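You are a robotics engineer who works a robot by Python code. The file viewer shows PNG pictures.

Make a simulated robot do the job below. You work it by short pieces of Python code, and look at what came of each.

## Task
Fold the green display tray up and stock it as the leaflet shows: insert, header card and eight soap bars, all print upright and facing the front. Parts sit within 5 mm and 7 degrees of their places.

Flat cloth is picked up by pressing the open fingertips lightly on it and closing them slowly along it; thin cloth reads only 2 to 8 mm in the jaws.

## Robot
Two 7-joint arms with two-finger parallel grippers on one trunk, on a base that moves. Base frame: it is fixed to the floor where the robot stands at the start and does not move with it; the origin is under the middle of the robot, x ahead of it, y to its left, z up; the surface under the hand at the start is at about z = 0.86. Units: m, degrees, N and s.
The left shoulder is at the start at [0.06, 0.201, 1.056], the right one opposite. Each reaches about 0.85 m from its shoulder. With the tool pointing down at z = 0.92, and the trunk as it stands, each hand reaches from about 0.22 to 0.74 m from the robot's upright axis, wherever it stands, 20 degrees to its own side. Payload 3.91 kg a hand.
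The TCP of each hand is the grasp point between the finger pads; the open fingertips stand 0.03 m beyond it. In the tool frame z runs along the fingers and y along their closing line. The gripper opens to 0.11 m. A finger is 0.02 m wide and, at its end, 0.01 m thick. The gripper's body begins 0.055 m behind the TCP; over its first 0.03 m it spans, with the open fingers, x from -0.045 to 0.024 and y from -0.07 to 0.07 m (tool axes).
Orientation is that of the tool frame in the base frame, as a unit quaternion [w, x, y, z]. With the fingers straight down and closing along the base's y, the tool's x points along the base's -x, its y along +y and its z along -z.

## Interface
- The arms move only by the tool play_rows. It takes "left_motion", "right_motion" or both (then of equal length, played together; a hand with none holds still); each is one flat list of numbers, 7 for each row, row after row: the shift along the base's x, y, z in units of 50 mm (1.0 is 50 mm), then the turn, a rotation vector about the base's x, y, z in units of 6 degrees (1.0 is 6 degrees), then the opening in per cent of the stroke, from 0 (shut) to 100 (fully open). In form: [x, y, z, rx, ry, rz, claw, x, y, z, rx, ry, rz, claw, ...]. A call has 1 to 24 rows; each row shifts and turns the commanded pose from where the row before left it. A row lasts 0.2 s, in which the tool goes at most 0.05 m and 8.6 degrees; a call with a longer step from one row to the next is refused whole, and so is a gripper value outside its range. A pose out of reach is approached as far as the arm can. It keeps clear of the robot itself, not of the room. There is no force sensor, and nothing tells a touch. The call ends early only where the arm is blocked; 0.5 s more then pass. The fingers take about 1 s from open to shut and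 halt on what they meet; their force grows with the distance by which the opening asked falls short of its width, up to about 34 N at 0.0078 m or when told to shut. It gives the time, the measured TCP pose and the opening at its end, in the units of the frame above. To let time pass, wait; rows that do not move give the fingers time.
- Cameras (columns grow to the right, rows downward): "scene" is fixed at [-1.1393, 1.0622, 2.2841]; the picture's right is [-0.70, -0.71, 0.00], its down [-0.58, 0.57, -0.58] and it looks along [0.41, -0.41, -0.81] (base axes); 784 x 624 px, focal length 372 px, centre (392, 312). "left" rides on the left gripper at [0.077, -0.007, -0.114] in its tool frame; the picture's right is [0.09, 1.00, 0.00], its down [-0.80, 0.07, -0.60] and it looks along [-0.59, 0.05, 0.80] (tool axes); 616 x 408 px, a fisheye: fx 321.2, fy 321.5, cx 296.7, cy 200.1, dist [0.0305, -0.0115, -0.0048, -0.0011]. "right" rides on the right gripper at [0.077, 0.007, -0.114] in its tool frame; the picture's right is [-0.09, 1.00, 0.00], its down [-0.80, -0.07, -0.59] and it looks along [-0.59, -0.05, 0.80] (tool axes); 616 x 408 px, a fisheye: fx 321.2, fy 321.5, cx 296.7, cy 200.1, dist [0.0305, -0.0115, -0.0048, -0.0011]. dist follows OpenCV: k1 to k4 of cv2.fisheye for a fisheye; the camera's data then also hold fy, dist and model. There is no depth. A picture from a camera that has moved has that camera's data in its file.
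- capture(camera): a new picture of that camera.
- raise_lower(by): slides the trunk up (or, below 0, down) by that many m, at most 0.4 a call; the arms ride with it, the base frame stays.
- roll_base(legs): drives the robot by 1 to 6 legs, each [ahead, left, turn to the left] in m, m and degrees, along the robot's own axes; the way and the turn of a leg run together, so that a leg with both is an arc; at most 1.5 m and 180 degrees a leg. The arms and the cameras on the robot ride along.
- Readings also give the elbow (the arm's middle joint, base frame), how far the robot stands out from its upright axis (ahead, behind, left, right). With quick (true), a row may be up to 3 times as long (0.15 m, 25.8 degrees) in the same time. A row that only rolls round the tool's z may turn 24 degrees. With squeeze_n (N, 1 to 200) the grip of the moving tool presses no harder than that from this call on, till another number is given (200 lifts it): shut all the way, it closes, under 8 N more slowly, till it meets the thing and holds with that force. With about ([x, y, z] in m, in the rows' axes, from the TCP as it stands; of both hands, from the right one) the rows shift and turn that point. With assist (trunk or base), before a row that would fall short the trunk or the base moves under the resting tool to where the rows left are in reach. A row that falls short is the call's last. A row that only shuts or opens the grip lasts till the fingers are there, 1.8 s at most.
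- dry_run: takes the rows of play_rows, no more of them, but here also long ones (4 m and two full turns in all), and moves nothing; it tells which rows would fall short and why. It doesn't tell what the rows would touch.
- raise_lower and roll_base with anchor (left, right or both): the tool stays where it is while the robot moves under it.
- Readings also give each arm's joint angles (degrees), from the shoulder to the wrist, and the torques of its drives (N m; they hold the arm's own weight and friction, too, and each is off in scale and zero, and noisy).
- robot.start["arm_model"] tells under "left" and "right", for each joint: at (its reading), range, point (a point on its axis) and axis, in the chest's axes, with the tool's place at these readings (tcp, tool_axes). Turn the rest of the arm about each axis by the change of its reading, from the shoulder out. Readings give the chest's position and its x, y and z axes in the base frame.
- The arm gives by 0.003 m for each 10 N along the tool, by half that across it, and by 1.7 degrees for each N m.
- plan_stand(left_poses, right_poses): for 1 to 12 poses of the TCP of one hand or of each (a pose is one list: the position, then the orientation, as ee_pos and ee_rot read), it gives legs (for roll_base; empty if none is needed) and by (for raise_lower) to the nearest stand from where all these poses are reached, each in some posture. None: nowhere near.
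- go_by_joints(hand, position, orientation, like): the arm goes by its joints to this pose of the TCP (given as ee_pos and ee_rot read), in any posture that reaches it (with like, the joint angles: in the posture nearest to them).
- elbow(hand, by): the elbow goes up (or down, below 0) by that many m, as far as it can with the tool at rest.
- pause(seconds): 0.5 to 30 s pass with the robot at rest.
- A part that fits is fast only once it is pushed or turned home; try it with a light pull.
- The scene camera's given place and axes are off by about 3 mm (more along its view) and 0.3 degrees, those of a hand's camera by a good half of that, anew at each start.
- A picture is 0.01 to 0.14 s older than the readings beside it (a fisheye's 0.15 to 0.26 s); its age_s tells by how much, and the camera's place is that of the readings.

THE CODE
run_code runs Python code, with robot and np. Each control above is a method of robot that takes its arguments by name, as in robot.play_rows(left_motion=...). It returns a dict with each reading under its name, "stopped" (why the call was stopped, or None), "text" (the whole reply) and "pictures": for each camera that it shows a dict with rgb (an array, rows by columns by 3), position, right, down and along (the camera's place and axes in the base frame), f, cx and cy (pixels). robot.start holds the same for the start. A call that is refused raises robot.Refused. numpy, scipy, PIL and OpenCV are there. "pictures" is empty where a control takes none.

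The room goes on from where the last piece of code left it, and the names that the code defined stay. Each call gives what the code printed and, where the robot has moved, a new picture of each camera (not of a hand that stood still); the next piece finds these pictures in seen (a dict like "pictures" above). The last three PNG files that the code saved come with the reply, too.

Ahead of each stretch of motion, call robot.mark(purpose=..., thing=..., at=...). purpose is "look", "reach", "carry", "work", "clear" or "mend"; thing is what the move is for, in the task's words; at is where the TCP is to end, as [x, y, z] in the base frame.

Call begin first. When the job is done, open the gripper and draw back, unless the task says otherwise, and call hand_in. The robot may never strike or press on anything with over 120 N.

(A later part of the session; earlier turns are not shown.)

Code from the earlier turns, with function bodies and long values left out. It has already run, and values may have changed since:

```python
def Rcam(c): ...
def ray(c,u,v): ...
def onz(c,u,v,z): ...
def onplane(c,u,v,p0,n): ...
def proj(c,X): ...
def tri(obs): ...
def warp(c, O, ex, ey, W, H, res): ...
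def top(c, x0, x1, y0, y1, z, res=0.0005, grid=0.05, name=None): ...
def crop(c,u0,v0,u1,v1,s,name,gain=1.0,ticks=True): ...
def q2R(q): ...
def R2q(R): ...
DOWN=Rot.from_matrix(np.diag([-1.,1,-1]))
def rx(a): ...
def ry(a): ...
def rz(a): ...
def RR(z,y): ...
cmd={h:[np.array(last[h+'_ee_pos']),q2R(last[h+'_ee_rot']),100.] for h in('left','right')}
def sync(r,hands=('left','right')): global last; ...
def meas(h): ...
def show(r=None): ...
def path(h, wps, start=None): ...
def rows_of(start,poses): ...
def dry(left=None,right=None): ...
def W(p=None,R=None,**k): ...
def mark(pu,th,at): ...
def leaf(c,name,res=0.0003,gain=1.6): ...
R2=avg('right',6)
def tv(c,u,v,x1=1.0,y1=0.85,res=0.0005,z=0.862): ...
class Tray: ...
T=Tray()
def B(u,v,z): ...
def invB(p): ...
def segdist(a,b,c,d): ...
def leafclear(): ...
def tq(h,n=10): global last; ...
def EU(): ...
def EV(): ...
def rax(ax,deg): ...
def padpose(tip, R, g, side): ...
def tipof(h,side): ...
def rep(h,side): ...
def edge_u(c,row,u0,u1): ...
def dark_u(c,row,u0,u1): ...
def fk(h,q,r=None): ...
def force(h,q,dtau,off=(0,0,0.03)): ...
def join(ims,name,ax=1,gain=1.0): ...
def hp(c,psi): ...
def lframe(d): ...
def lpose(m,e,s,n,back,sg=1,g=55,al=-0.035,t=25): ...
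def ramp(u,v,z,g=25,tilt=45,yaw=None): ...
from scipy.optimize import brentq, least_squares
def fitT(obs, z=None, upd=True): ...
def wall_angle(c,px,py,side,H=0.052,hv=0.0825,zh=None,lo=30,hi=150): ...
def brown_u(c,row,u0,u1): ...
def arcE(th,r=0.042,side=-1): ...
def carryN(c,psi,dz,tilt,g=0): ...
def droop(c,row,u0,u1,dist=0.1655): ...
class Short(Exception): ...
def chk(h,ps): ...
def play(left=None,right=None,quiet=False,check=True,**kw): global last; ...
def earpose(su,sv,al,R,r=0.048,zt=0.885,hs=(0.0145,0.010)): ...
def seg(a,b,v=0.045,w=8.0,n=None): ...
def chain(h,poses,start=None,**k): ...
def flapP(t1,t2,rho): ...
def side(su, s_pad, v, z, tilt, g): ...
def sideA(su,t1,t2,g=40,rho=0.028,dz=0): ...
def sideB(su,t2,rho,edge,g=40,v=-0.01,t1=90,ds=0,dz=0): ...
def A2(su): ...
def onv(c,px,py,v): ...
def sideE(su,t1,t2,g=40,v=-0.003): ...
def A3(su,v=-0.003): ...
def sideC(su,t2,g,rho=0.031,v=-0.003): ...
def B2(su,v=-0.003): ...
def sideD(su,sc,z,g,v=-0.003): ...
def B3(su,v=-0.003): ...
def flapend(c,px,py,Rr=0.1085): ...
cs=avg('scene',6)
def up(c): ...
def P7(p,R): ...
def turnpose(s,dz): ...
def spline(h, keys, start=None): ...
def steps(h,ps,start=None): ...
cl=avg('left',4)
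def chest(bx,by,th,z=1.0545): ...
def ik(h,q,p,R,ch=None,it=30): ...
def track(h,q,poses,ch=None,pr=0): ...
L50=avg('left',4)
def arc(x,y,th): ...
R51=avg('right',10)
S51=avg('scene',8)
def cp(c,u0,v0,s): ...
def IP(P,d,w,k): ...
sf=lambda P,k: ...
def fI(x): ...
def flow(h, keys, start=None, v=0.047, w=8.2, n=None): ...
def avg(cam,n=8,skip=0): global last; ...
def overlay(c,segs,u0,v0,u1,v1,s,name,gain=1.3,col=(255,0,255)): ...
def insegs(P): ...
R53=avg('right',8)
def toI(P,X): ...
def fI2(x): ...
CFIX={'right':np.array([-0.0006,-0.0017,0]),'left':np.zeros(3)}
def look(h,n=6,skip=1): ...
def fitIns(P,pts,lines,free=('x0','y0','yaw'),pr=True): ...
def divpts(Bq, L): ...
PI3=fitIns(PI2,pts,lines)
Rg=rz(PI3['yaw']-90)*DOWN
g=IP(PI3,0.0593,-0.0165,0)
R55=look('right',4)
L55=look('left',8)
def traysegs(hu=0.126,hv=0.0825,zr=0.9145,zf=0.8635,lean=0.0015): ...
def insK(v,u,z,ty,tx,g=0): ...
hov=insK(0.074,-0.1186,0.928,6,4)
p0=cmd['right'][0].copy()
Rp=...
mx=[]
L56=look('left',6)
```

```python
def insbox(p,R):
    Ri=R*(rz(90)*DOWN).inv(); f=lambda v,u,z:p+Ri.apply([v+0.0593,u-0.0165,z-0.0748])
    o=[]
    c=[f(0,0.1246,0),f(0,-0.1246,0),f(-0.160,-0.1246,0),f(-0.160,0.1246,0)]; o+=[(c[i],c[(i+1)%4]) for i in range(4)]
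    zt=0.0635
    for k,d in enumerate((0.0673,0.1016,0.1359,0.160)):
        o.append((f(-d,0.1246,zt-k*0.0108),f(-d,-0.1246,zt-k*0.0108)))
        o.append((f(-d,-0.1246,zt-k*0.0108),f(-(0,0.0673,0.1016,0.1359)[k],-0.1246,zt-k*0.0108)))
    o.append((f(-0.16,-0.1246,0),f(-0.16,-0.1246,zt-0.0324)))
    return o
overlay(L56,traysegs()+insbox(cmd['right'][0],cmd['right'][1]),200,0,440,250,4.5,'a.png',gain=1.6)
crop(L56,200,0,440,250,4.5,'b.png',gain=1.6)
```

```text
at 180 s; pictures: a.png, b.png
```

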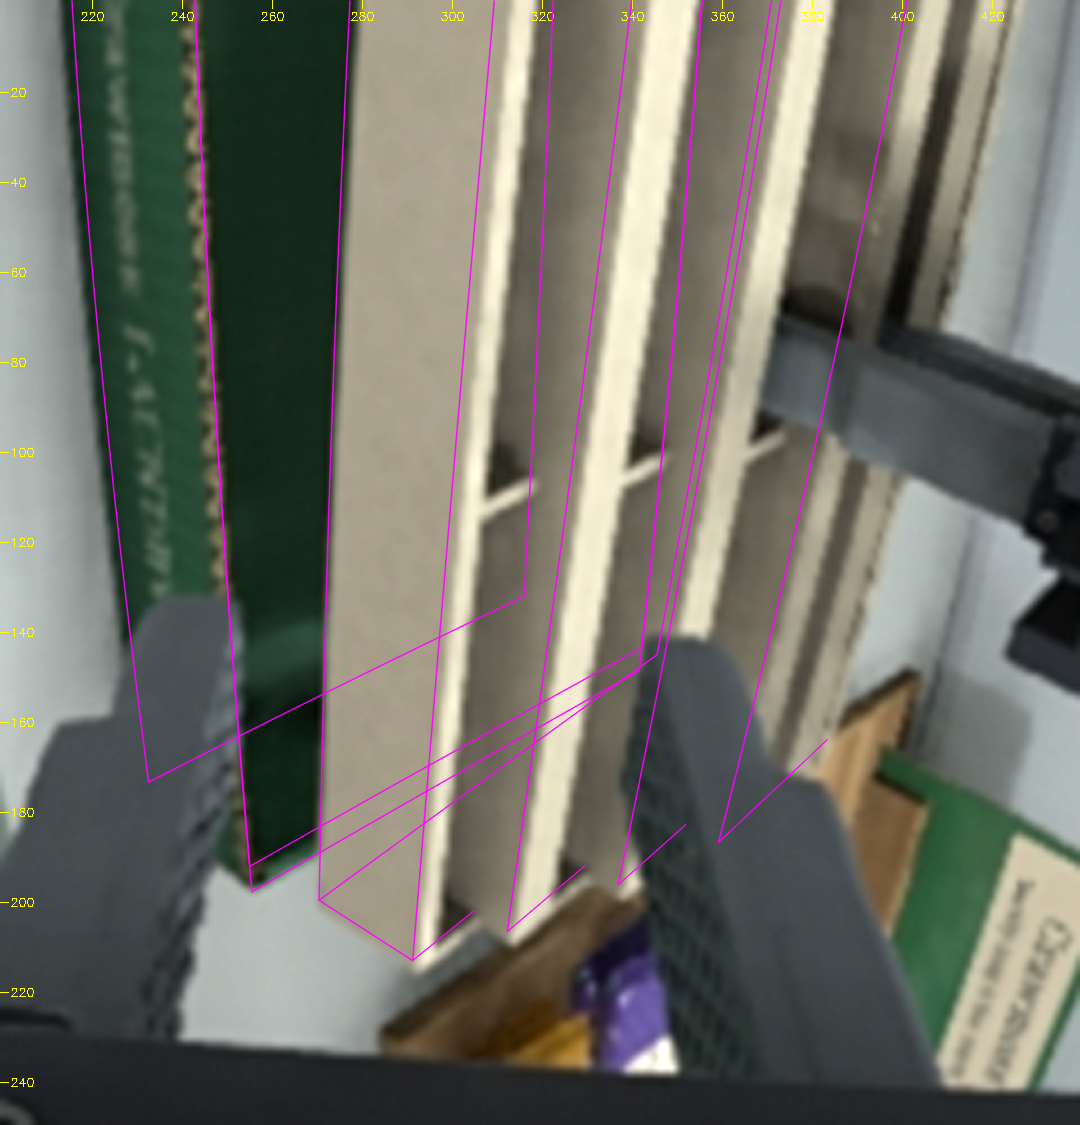

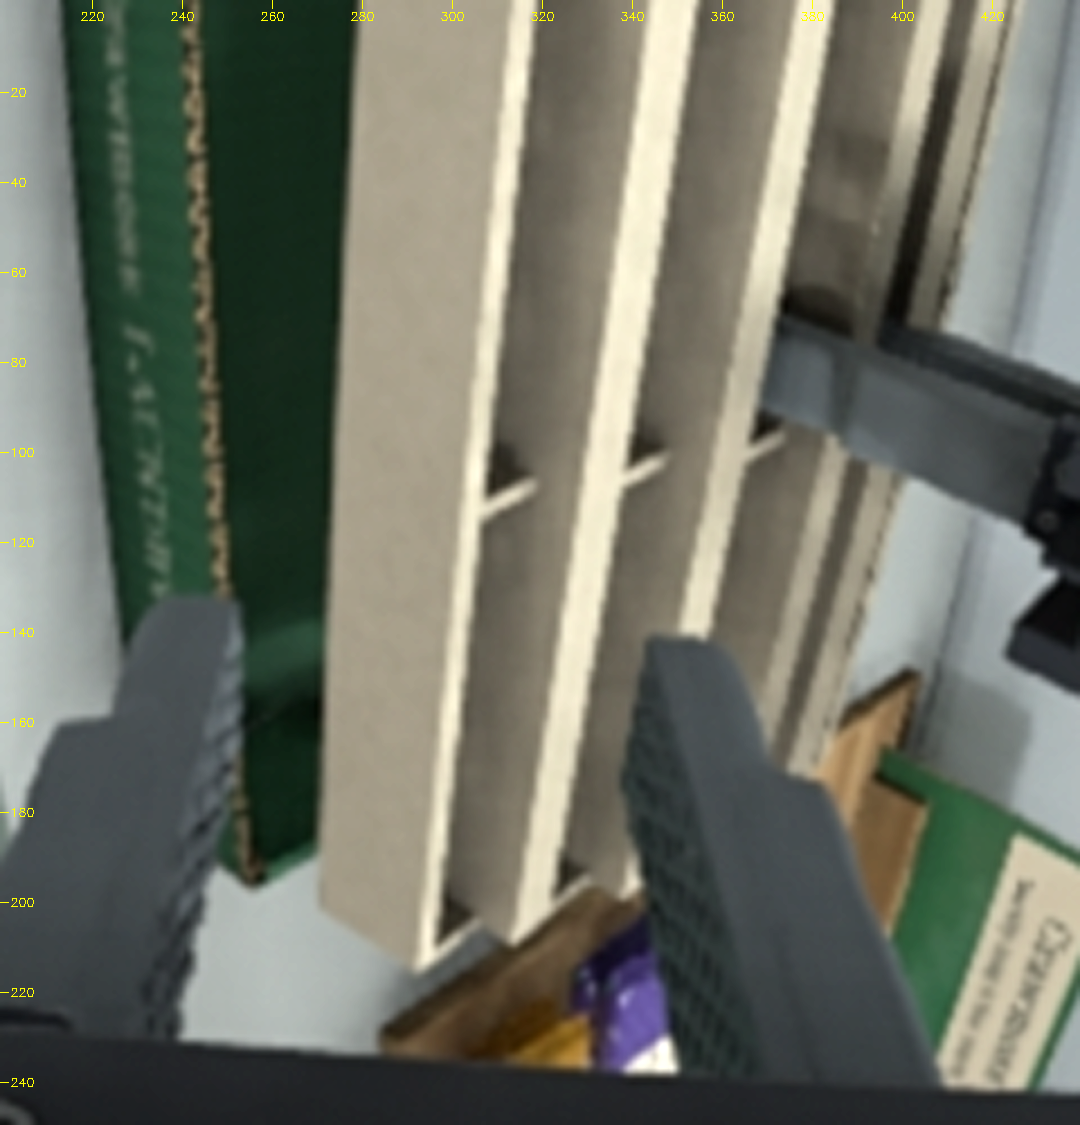

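```python
Tc_true=T.c.copy()
T.c=Tc_true+[-0.001,0.004]
ps=[insK(0.075,-0.1195,0.919,6,4),insK(0.075,-0.1195,0.909,6,4),insK(0.076,-0.1205,0.902,6,4),insK(0.080,-0.124,0.901,6,4),insK(0.0815,-0.126,0.901,5.5,3.5),insK(0.0815,-0.126,0.901,5,2),insK(0.0815,-0.126,0.901,4.5,0.8)]
mark('carry','insert',insK(0.08,-0.125,0.8635,0,0)[0])
play(right=ps)
L57=look('left',6);R57=look('right',3,2)
overlay(L57,insbox(cmd['right'][0],cmd['right'][1]),200,0,440,250,4.5,'a.png',gain=1.6)
S57=avg('scene',6);crop(S57,205,180,305,275,9,'b.png',gain=1.4)
```

```text
t 181.7 stopped None
left [0.2771 0.5757 1.0838] err mm [ 1.   0.2 -1.1] deg [0.1 0.1 0. ] w 0.0441 
   q [-3.1, 72.9, 56.7, 59.2, 142.1, -54.1, 42.8] elbow [-0.1421, 0.4481, 1.239] tq [-5.98, -17.76, 5.57, -2.73, 0.52, 0.57, -0.07]
right [0.4899 0.5479 0.9807] err mm [ 1.4 -1.3 -1.5] deg [-0.2  0.1  0.2] w 0.0149 
   q [29.1, 48.0, 18.5, 65.0, -31.0, 66.5, -10.6] elbow [0.4495, 0.2611, 1.3093] tq [-4.99, -20.17, 3.45, -4.68, 0.2, 0.01, 0.05]
left cam-derived tcp - cmd mm [ 1.4  0.6 -0.1] reading - cmd [ 1.   0.2 -1.1]
right cam-derived tcp - cmd mm [ 0.6 -0.9 -0.4] reading - cmd [ 1.4 -1.3 -1.5]
at 182 s; pictures: scene, right, a.png, b.png
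```

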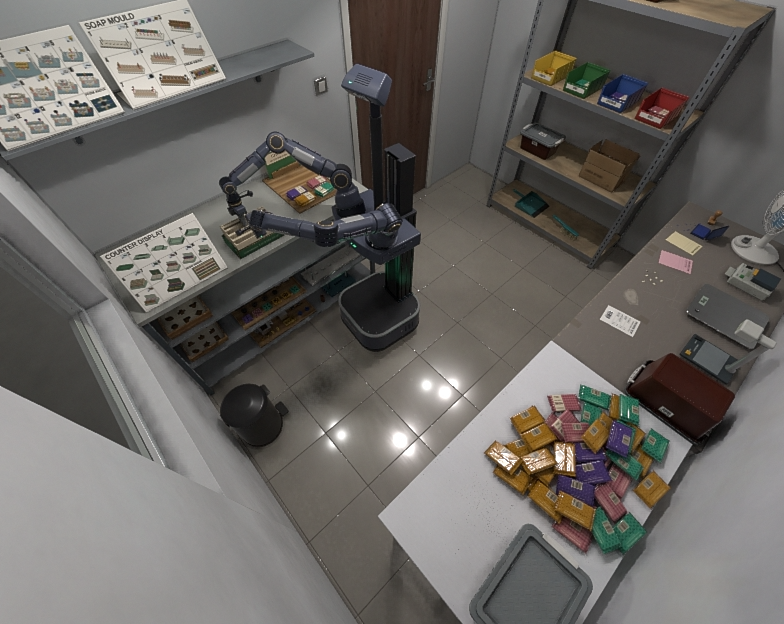

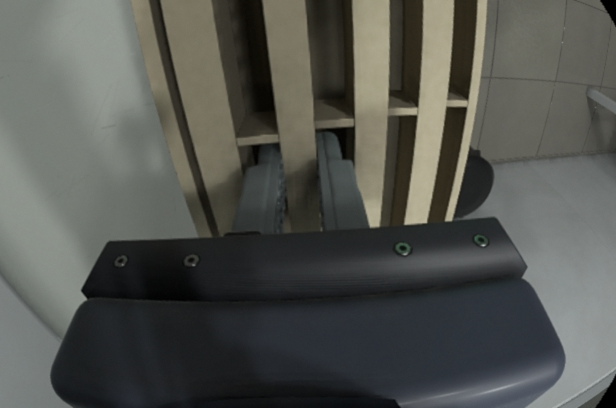

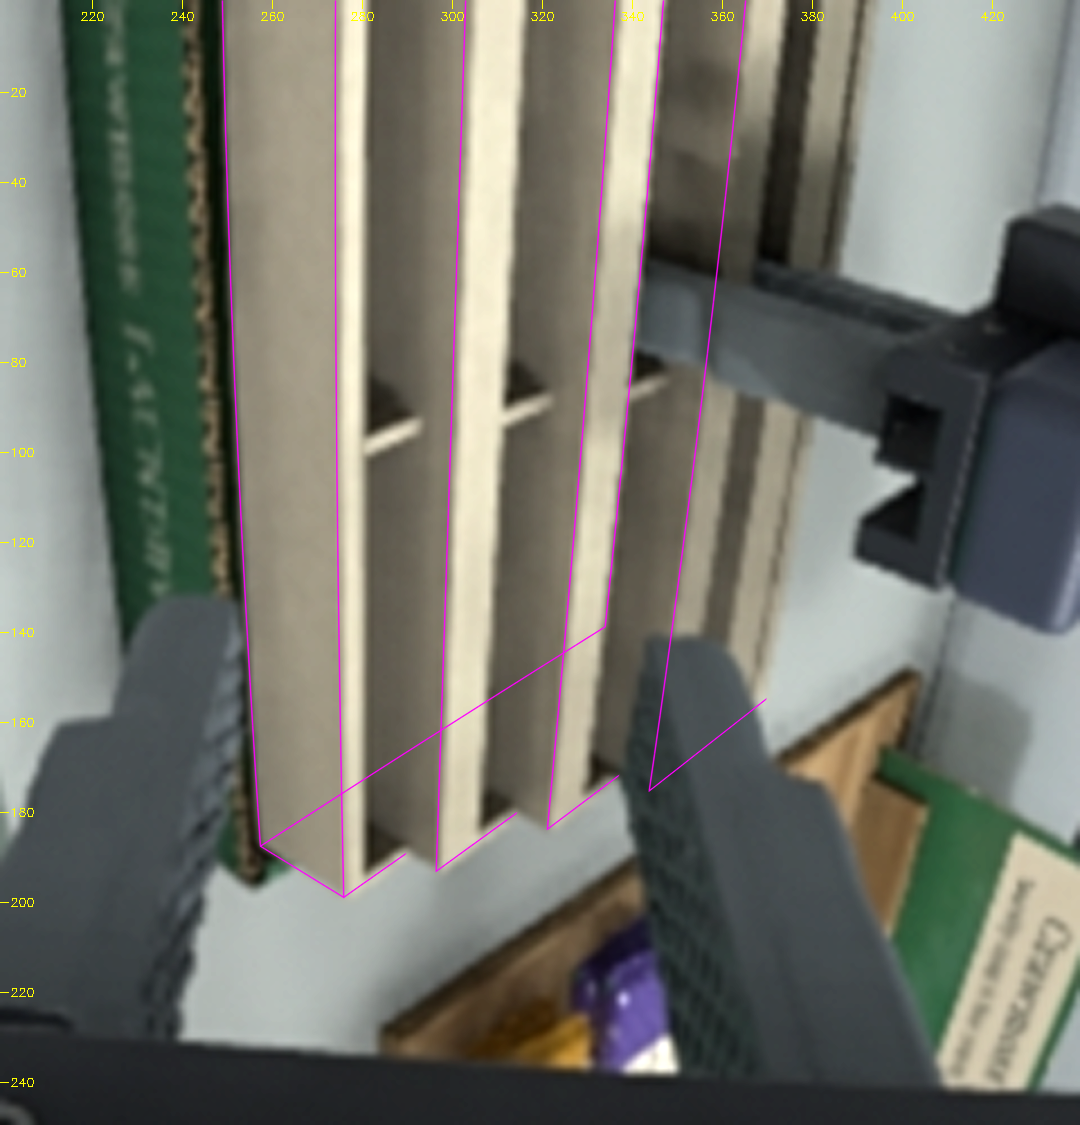

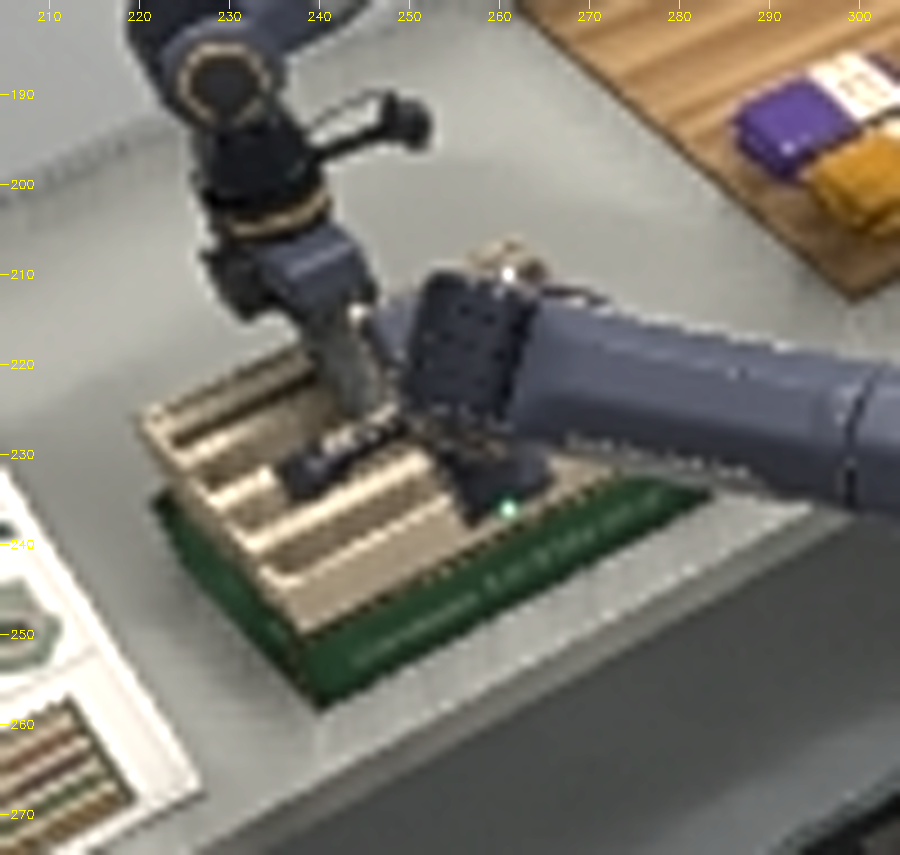

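```python
ps=[insK(0.0815,-0.1275,0.900,3.5,0.3),insK(0.0815,-0.1275,0.897,2,0),insK(0.081,-0.1275,0.892,0.5,0),insK(0.0805,-0.127,0.882,0,0),insK(0.0805,-0.127,0.872,0,0),insK(0.0805,-0.127,0.866,0,0),insK(0.0805,-0.127,0.8625,0,0)]
play(right=ps)
L58=look('left',6);R58=look('right',4,2)
overlay(L58,insbox(cmd['right'][0],cmd['right'][1]),200,0,440,250,4.5,'a.png',gain=1.6)
```

```text
t 183.4 stopped None
left [0.2767 0.5757 1.0841] err mm [ 0.6  0.2 -0.8] deg [0.1 0.1 0. ] w 0.0441 
   q [-3.1, 72.9, 56.7, 59.2, 142.1, -54.1, 42.8] elbow [-0.1426, 0.4475, 1.2397] tq [-6.02, -17.24, 5.66, -2.8, 0.48, 0.63, -0.06]
right [0.4844 0.5492 0.9379] err mm [ 3.1 -0.4  0.6] deg [-0.1  0.1  0.3] w 0.0149 
   q [26.5, 51.1, 14.6, 67.9, -35.5, 60.4, -5.9] elbow [0.4415, 0.2739, 1.2974] tq [-4.08, -17.17, 2.32, -3.95, 0.06, 0.48, -0.05]
left cam-derived tcp - cmd mm [0.9 0.6 0.2] reading - cmd [ 0.6  0.2 -0.8]
right cam-derived tcp - cmd mm [ 1.4 -0.1  2.1] reading - cmd [ 3.1 -0.4  0.6]
at 183 s; pictures: scene, right, a.png
```

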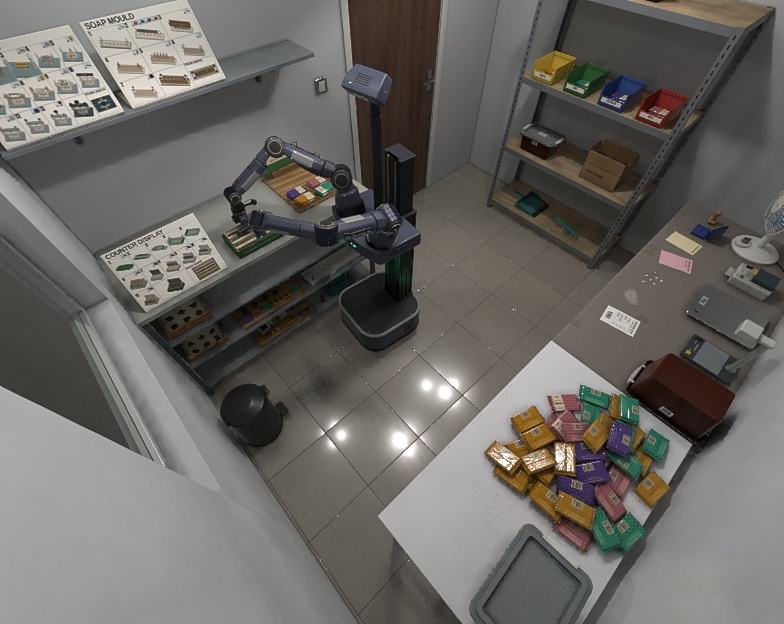

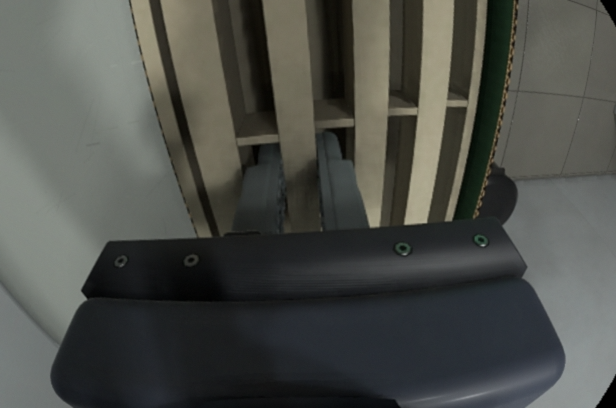

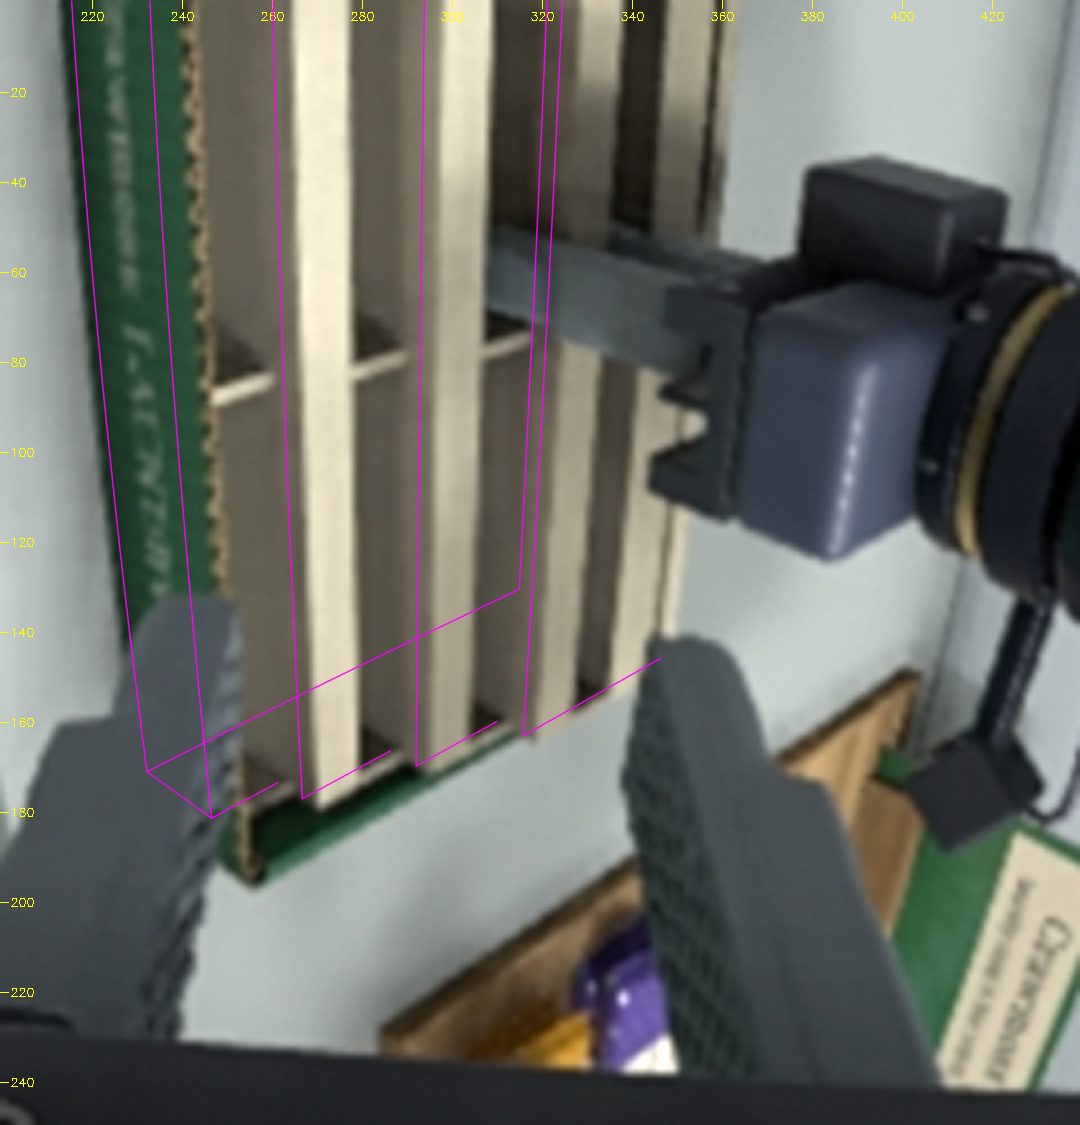

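```python
def fixR(c,R): 
    c=dict(c); c['position']=np.array(c['position'])+R.apply(CFIX['right']); return c
R51f=fixR(R51,rz(-92.3)*DOWN); R53f=fixR(R53,rz(-93)*DOWN)
# hand outline from its own camera
c=R58; p,R=c['tcp'],c['R']
for n,(u,v),zt in [('rail L',(107,241),-0.055),('rail R',(496,218),-0.055),('rail L2',(82,293),-0.068),('rail R2',(526,265),-0.068)]:
    X=onplane(c,u,v,p+R.apply([0,0,zt]),R.apply([0,0,1])); print(n,np.round(R.inv().apply(X-p),4))
for n,(u,v) in [('rail L2',(82,293)),('rail R2',(526,265)),('house L',(51,378)),('house R',(565,358)),('house L0',(82,302)),('house R0',(524,280))]:
    X=onplane(c,u,v,p+R.apply([0.024,0,0]),R.apply([1,0,0])); print(n,np.round(R.inv().apply(X-p),4))
a=top(R51f,0.78,1.0,-0.25,0.25,0.8605,0.0005,0.02); b=top(R2,0.78,1.0,0.1,0.6,0.8605,0.0005,0.02); c_=top(L55,0.78,1.0,0.1,0.6,0.8605,0.0005,0.02)
join([a,b,c_],'a.png',ax=0,gain=1.3)
top(S51,0.7,1.1,-0.4,0.9,0.8605,0.001,0.05,'b.png')
```

```text
rail L [ 0.0234 -0.0544 -0.055 ]
rail R [ 0.0221  0.055  -0.055 ]
rail L2 [ 0.0151 -0.0624 -0.068 ]
rail R2 [ 0.0159  0.0605 -0.068 ]
rail L2 [ 0.024  -0.0526 -0.0746]
rail R2 [ 0.024   0.0531 -0.0741]
house L [ 0.024  -0.0505 -0.0983]
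house R [ 0.024   0.0508 -0.0985]
house L0 [ 0.024  -0.0511 -0.0774]
house R0 [ 0.024   0.0503 -0.0781]
at 183 s; pictures: a.png, b.png
```

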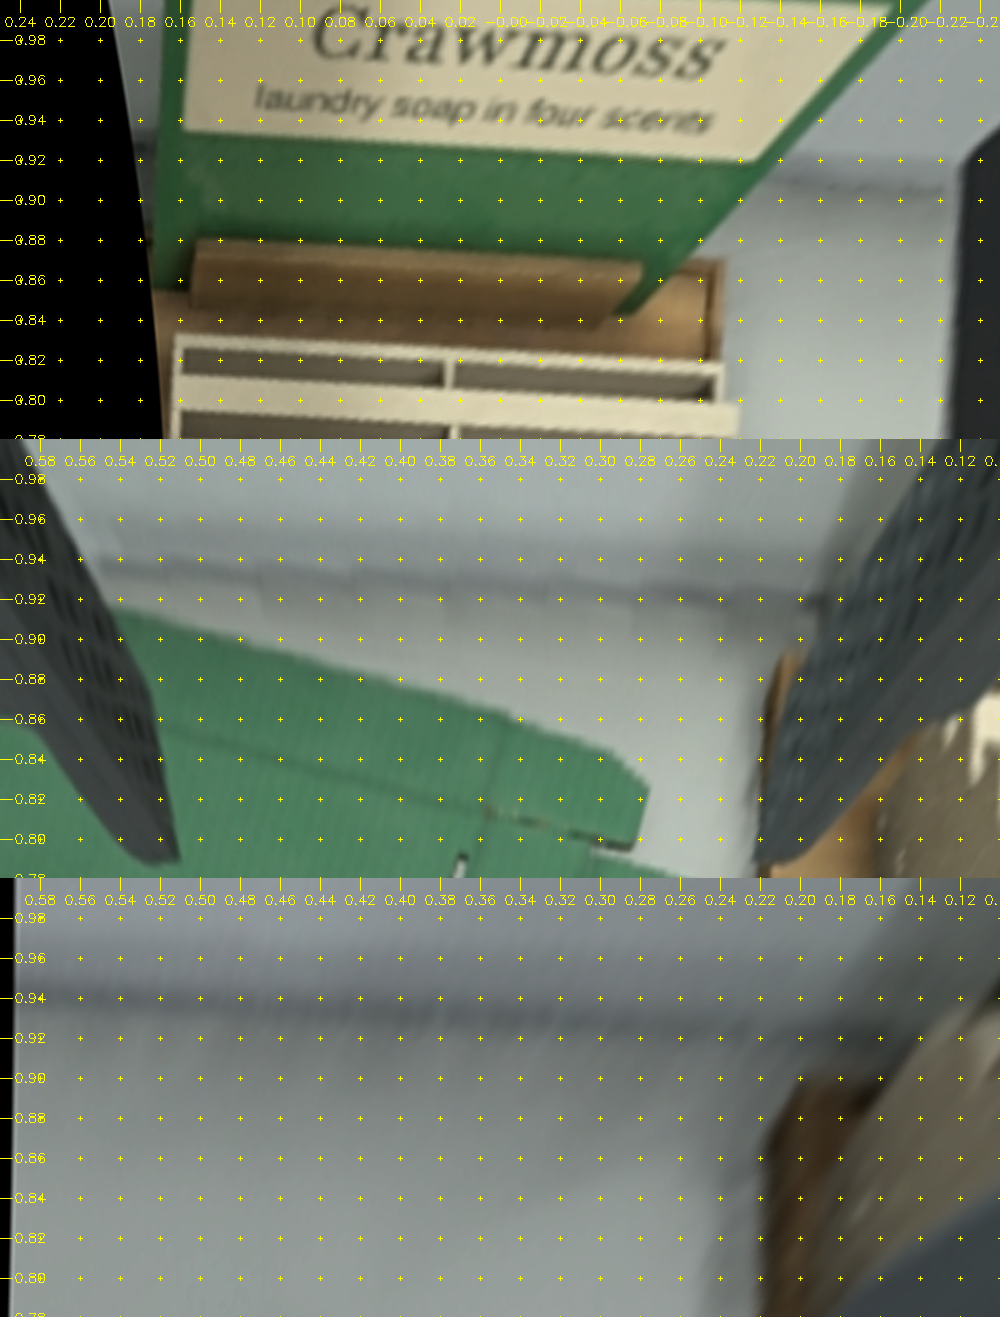

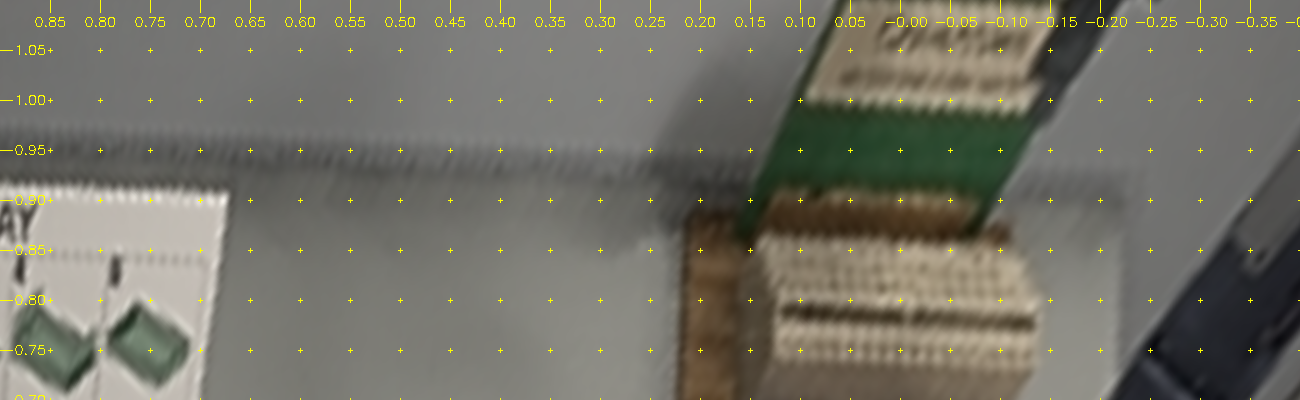

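```python
p,R,_=cmd['right']; p=p+[0.0012,0,0.001]
ps=[[p,R,13],[p,R,19],[p+[0,0,0.003],R,20],[p+[0,0,0.025],R,20],[p+[0.01,-0.005,0.06],R,24],[p+[0.025,-0.02,0.09],R,28]]
mark('clear','insert',ps[-1][0])
play(right=ps)
R59=look('right',6,3); L59=look('left',4)
crop(R59,150,0,510,260,3.3,'a.png',gain=1.4)
```

```text
t 185.4 stopped None
left [0.277  0.5757 1.0838] err mm [ 0.9  0.2 -1.1] deg [0.1 0.1 0. ] w 0.0441 
   q [-3.1, 73.0, 56.7, 59.1, 142.1, -54.2, 42.7] elbow [-0.1434, 0.4497, 1.2394] tq [-5.9, -17.37, 5.57, -3.09, 0.52, 0.5, -0.08]
right [0.5079 0.529  1.0264] err mm [ 0.4 -0.6 -1.9] deg [-0.2  0.3 -0.1] w 0.0303 
   q [27.5, 41.9, 15.9, 66.5, -31.7, 69.9, -10.9] elbow [0.4404, 0.2418, 1.3416] tq [-5.24, -17.99, 2.44, -5.37, -0.07, 0.19, 0.08]
right cam-derived tcp - cmd mm [-1.5  0.4 -1.4] reading - cmd [ 0.4 -0.6 -1.9]
left cam-derived tcp - cmd mm [ 1.3  0.7 -0. ] reading - cmd [ 0.9  0.2 -1.1]
at 185 s; pictures: scene, right, a.png
```

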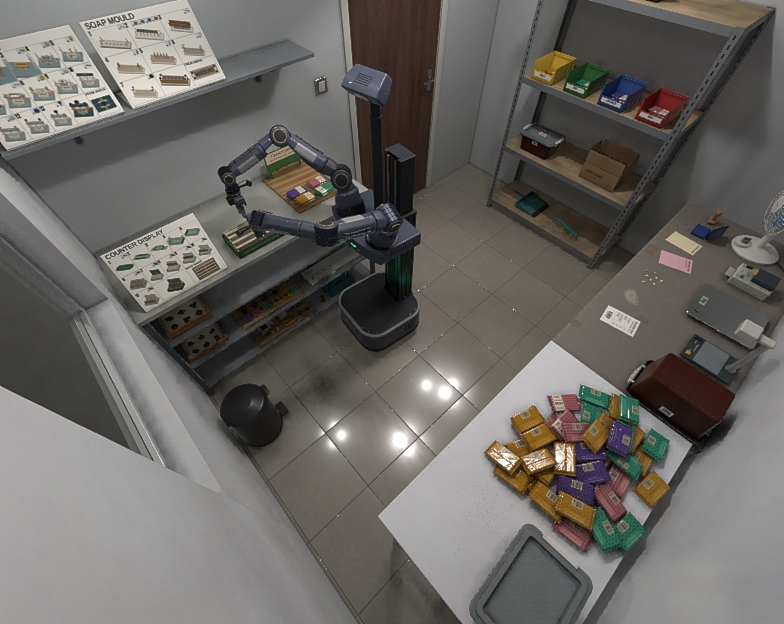

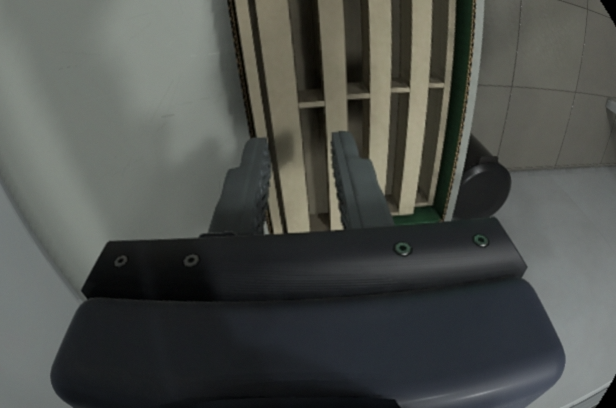

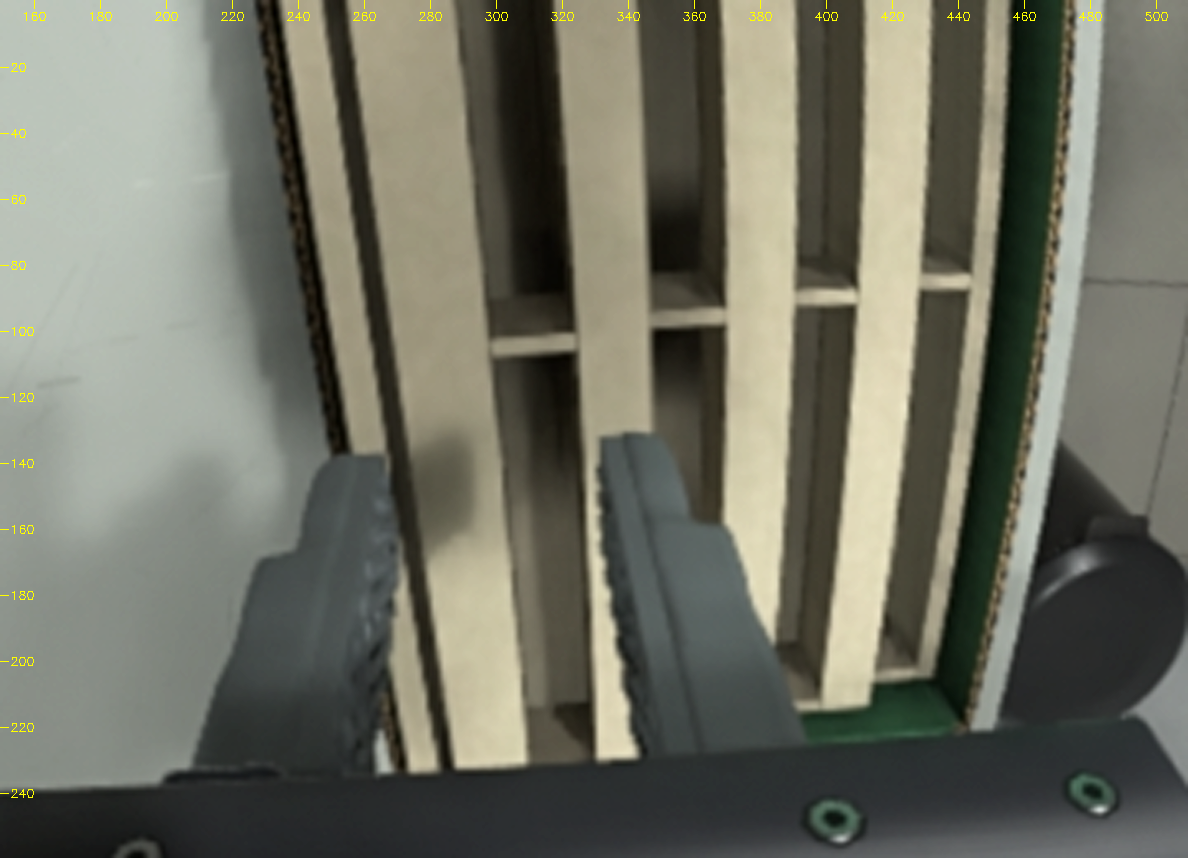

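```python
Bq=cp(R59,150,0,3.3)
pts=divpts(Bq,[(490,339),(491,357),(577,332),(578,350),(725,309),(725,324),(857,289),(856,305),(970,274),(969,289)])
pts+=[(Bq(917,666),lambda P:IP(P,sf(P,3),-P['Ls'],3)),(Bq(933,677),lambda P:IP(P,P['D'],-P['L'],3)),(Bq(871,704),lambda P:IP(P,P['e1']+2*P['pit'],-P['L'],2))]
lines=[(Bq(325,0),lambda P:P['hb'],0),(Bq(346,0),lambda P:P['hf'],0),(Bq(440,771),lambda P:P['hb'],0),(Bq(455,770),lambda P:P['hf'],0),(Bq(457,0),lambda P:P['s1'],0),(Bq(529,766),lambda P:P['s1'],0),(Bq(553,0),lambda P:sf(P,0),0),(Bq(596,762),lambda P:sf(P,0),0),(Bq(639,0),lambda P:P['e1'],0),(Bq(283,0),lambda P:0,0)]
P0=dict(PI3,x0=0.5405,y0=0.53,yaw=177.3,zt=0.9275)
PT=fitIns(P0,pts,lines); PTz=fitIns(P0,pts,lines,('x0','y0','yaw','zt'))
overlay(R59,insegs(PTz),150,0,510,260,3.3,'a.png',gain=1.4)
overlay(L59,insegs(PTz),200,0,440,250,4.5,'b.png',gain=1.4)
# header
def hdrsegs(H):
    f=lambda w,z:np.array([H[0],H[1],H[3]])+(rz(H[2])*ry(H[4])).apply([0,w,-z])
    c=[f(H[5],0),f(-H[5],0),f(-H[5],H[6]),f(H[5],H[6])]; return [(c[i],c[(i+1)%4]) for i in range(4)],f
A=cp(R51f,355,0,5)
ob=[(A(1119,98),1,0),(A(877,1045),-1,0),(A(617,733),-1,1),((R2,38.3,274.2),-1,0),((cs,295.8,140.8),-1,0),((cs,262.2,155),1,0)]
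def fH(H):
    f=hdrsegs(H)[1]; return np.r_[np.concatenate([proj(c,f(a*H[5],b*H[6]))-[u,v] for (c,u,v),a,b in ob]),(H[3]-H[6]-0.8687)*1000]
s=least_squares(fH,[0.846,0.055,-3.2,1.028,0,0.119,0.16]);HD=s.x;print(HD,np.round(s.fun,1))
overlay(R53f,hdrsegs(HD)[0],440,0,616,340,3,'c.png')
```

```text
{'x0': np.float64(0.5392), 'y0': np.float64(0.5275), 'yaw': np.float64(177.4162)} [-0.1 -0.2  0.1 -0.3 -0.  -0.2 -0.  -0.3  0.7 -0.6  0.6 -0.1  0.7 -0.1  0.7 -0.2  1.   0.4  0.8  0.4  0.4  1.8  0.4  0.2 -0.   0.7  0.5 -0.1  0.8
  0.4  0.5 -0.1 -0.3 -0.4  0.5  1.3]
{'x0': np.float64(0.5392), 'y0': np.float64(0.5282), 'yaw': np.float64(177.4317), 'zt': np.float64(0.9256)} [ 0.1 -0.1  0.3 -0.3 -0.1 -0.1 -0.1 -0.3  0.2 -0.5  0.2 -0.   0.   0.   0.1 -0.1  0.1  0.5 -0.   0.5 -0.2  1.2 -0.2 -0.4 -0.5 -0.  -0.  -0.6  0.1
 -0.2  0.3 -0.4 -0.2 -0.4  0.8  0.6]
[ 0.8461  0.0549 -3.3011  1.0295  0.2093  0.119   0.1612] [-0.   0.  -0.1 -1.5  0.   1.3 -0.4  1.   0.3 -0.5 -0.1 -0.2 -0.4]
at 185 s; pictures: a.png, b.png, c.png
```

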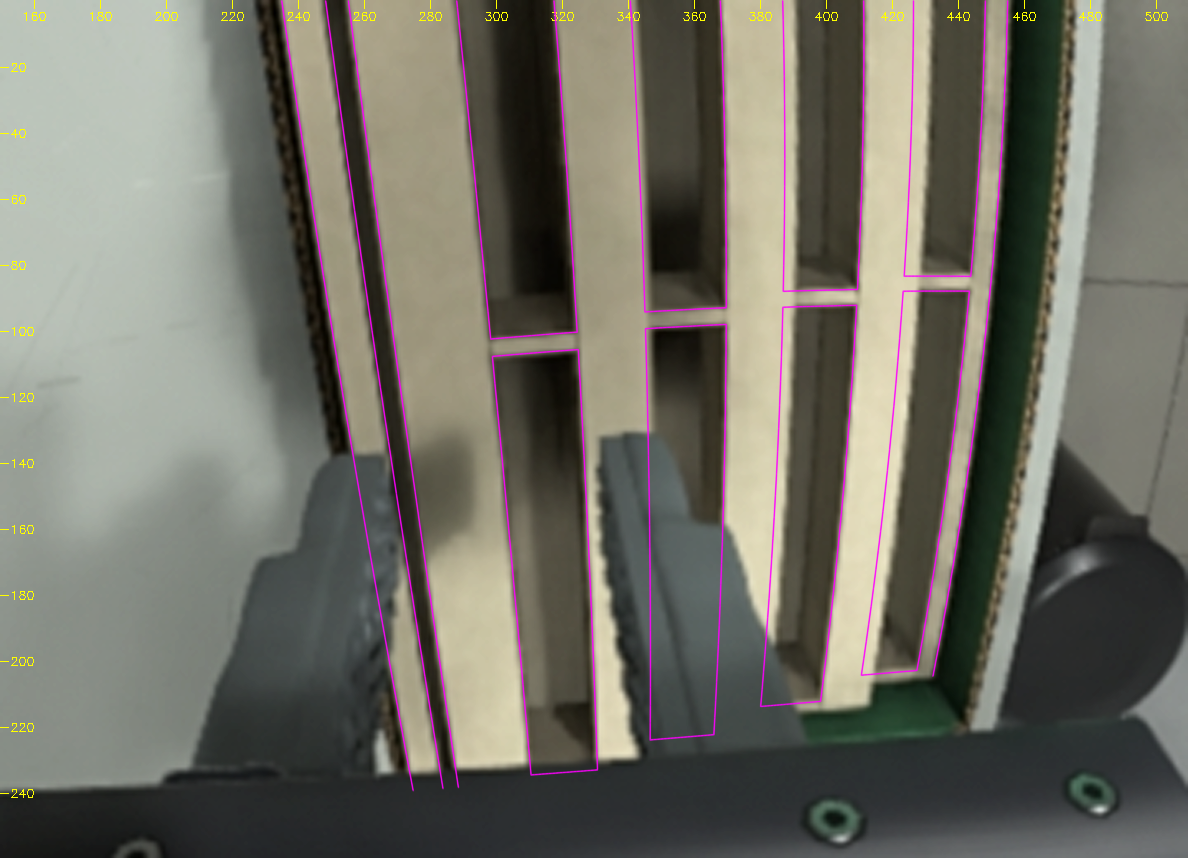

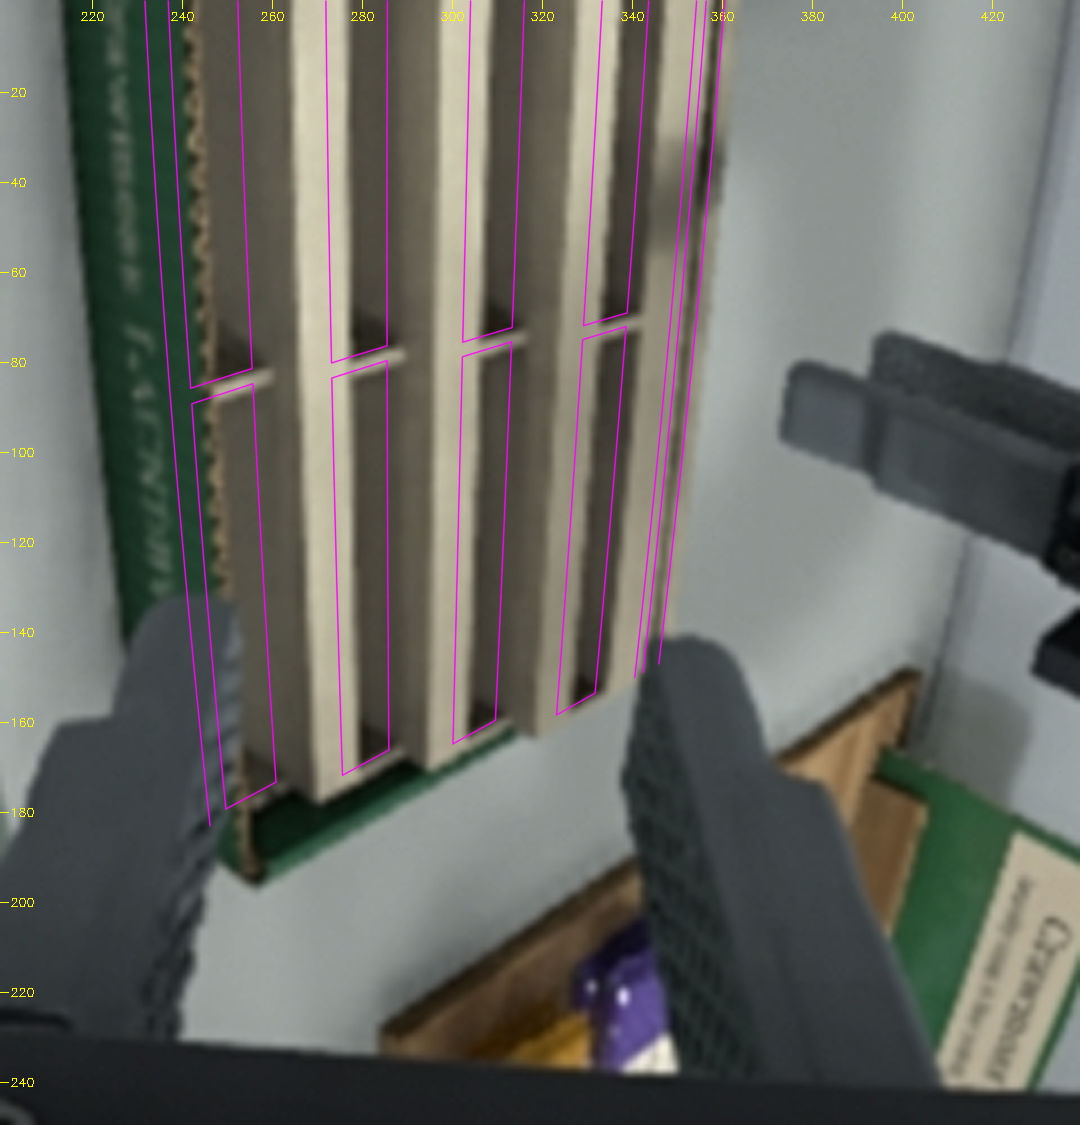

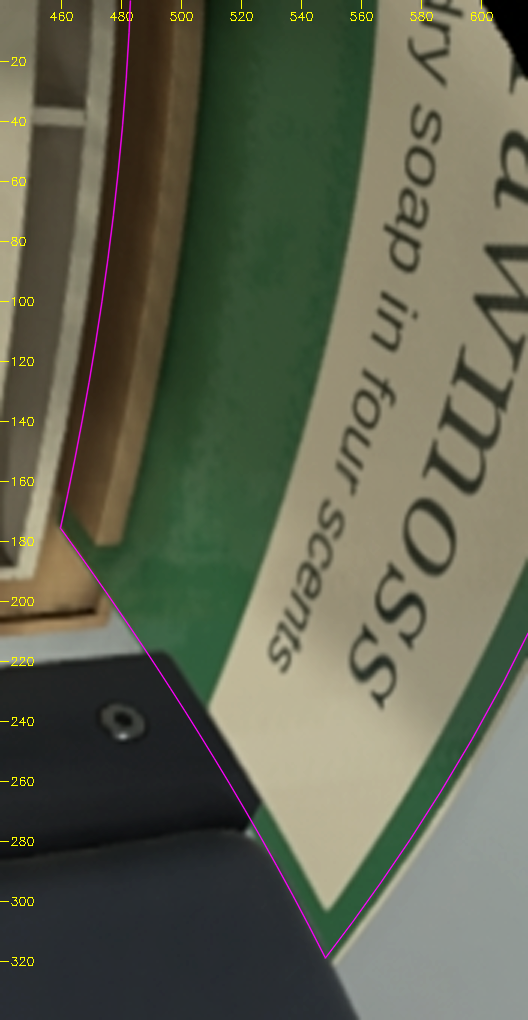

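```python
Rh=rz(90+HD[2])*DOWN
ph=np.array([HD[0]+0.001,HD[1],1.072])
Rp=flow('right',[(np.array([0.66,0.32,1.085]),Rh,25),(np.array([0.82,0.085,1.085]),Rh,25),(ph,Rh,25,0.025)])
print(steps('right',Rp),len(Rp))
mark('reach','header card',ph-[0,0,0.042])
play(right=Rp+[Rp[-1]])
R60=look('right',6,2)
overlay(R60,hdrsegs(HD)[0],200,0,400,260,4,'a.png')
```

```text
(np.float64(0.0452), np.float64(0.1)) 14
t 188.9 stopped None
left [0.2767 0.5758 1.0838] err mm [ 0.6  0.3 -1.1] deg [0.1 0.1 0. ] w 0.0441 
   q [-3.0, 73.1, 56.7, 59.0, 142.2, -54.2, 42.5] elbow [-0.1438, 0.4492, 1.2398] tq [-6.48, -17.67, 5.44, -2.82, 0.51, 0.62, 0.03]
right [0.8489 0.0521 1.0709] err mm [ 1.8 -2.8 -1.1] deg [-0.1  0.4 -0.1] w 0.0279 
   q [85.2, 46.6, 11.2, 23.4, -11.8, 90.8, -86.0] elbow [0.5356, 0.0453, 1.2775] tq [-0.08, -21.98, 0.06, -6.35, -0.05, 0.05, 0.0]
right cam-derived tcp - cmd mm [ 1.8 -2.3  0.1] reading - cmd [ 1.8 -2.8 -1.1]
at 189 s; pictures: scene, right, a.png
```

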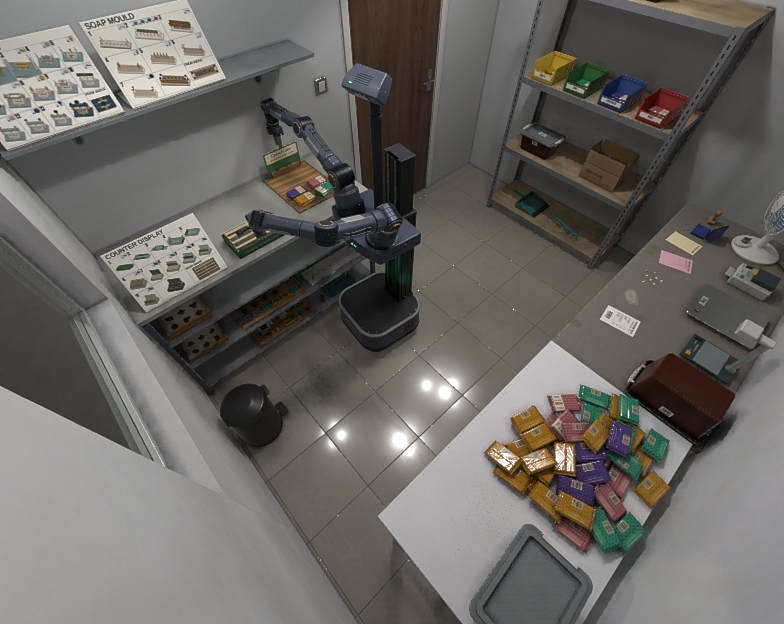

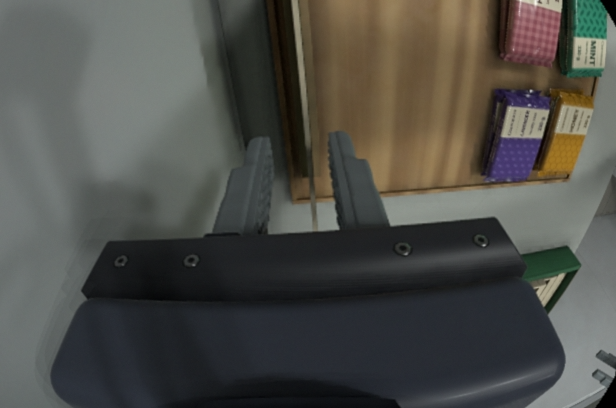

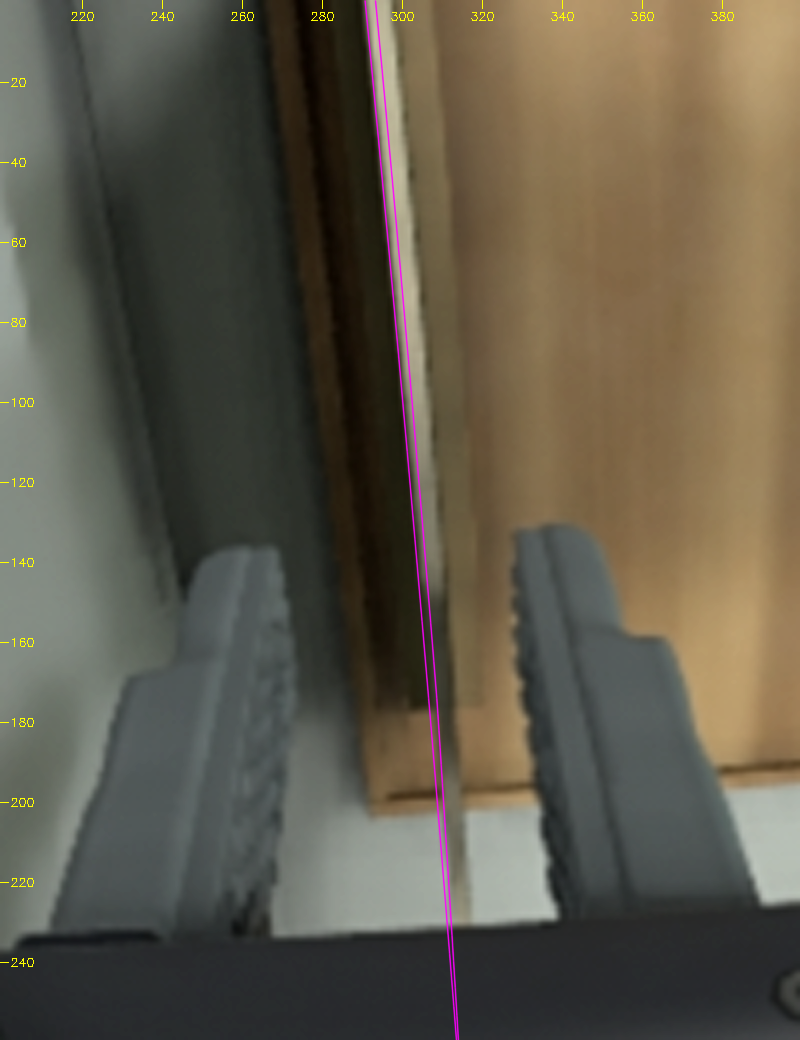

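```python
a=onz(R60,293.8,0,1.0295);b=onz(R60,314.3,228,1.0295);print(a,b,np.degrees(np.arctan2(b[0]-a[0],b[1]-a[1])))
print('thickness',np.linalg.norm(onz(R60,290.7,0,1.0295)-onz(R60,297,0,1.0295)))
yc=0.055; xc=a[0]+(b[0]-a[0])*(yc-a[1])/(b[1]-a[1]); print(xc)
err=R60['tcp']-cmd['right'][0]
gh=np.array([xc,yc,1.029])-err*[0.6,0.6,0]
ps=[[gh+[0,0,0.025],Rh,22],[gh+[0,0,0.008],Rh,18],[gh,Rh,14],[gh,Rh,0]]
mark('reach','header card',gh)
play(right=ps)
R61=look('right',4,2)
crop(R61,200,0,400,260,4,'a.png',gain=1.3)
```

```text
[ 0.8403 -0.0203  1.0295] [0.8474 0.1153 1.0295] 2.9865718711020937
thickness 0.0028572276281911137
0.8442721966876465
t 190.6 stopped None
left [0.277  0.5757 1.0838] err mm [ 0.9  0.2 -1.1] deg [0.1 0.1 0. ] w 0.0441 
   q [-3.0, 73.1, 56.7, 59.0, 142.2, -54.2, 42.5] elbow [-0.1438, 0.4492, 1.2398] tq [-5.97, -17.7, 5.55, -2.81, 0.52, 0.61, -0.02]
right [0.8448 0.053  1.0286] err mm [ 1.6 -3.4 -0.4] deg [0.1 0.1 0.1] w 0.0022 
   q [86.1, 45.8, 11.1, 32.9, -11.5, 81.9, -85.0] elbow [0.5359, 0.0438, 1.2815] tq [-0.44, -22.47, 0.23, -5.93, -0.04, 0.09, 0.06]
right cam-derived tcp - cmd mm [ 1.3 -1.8 -0.3] reading - cmd [ 1.6 -3.4 -0.4]
at 191 s; pictures: scene, right, a.png
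```

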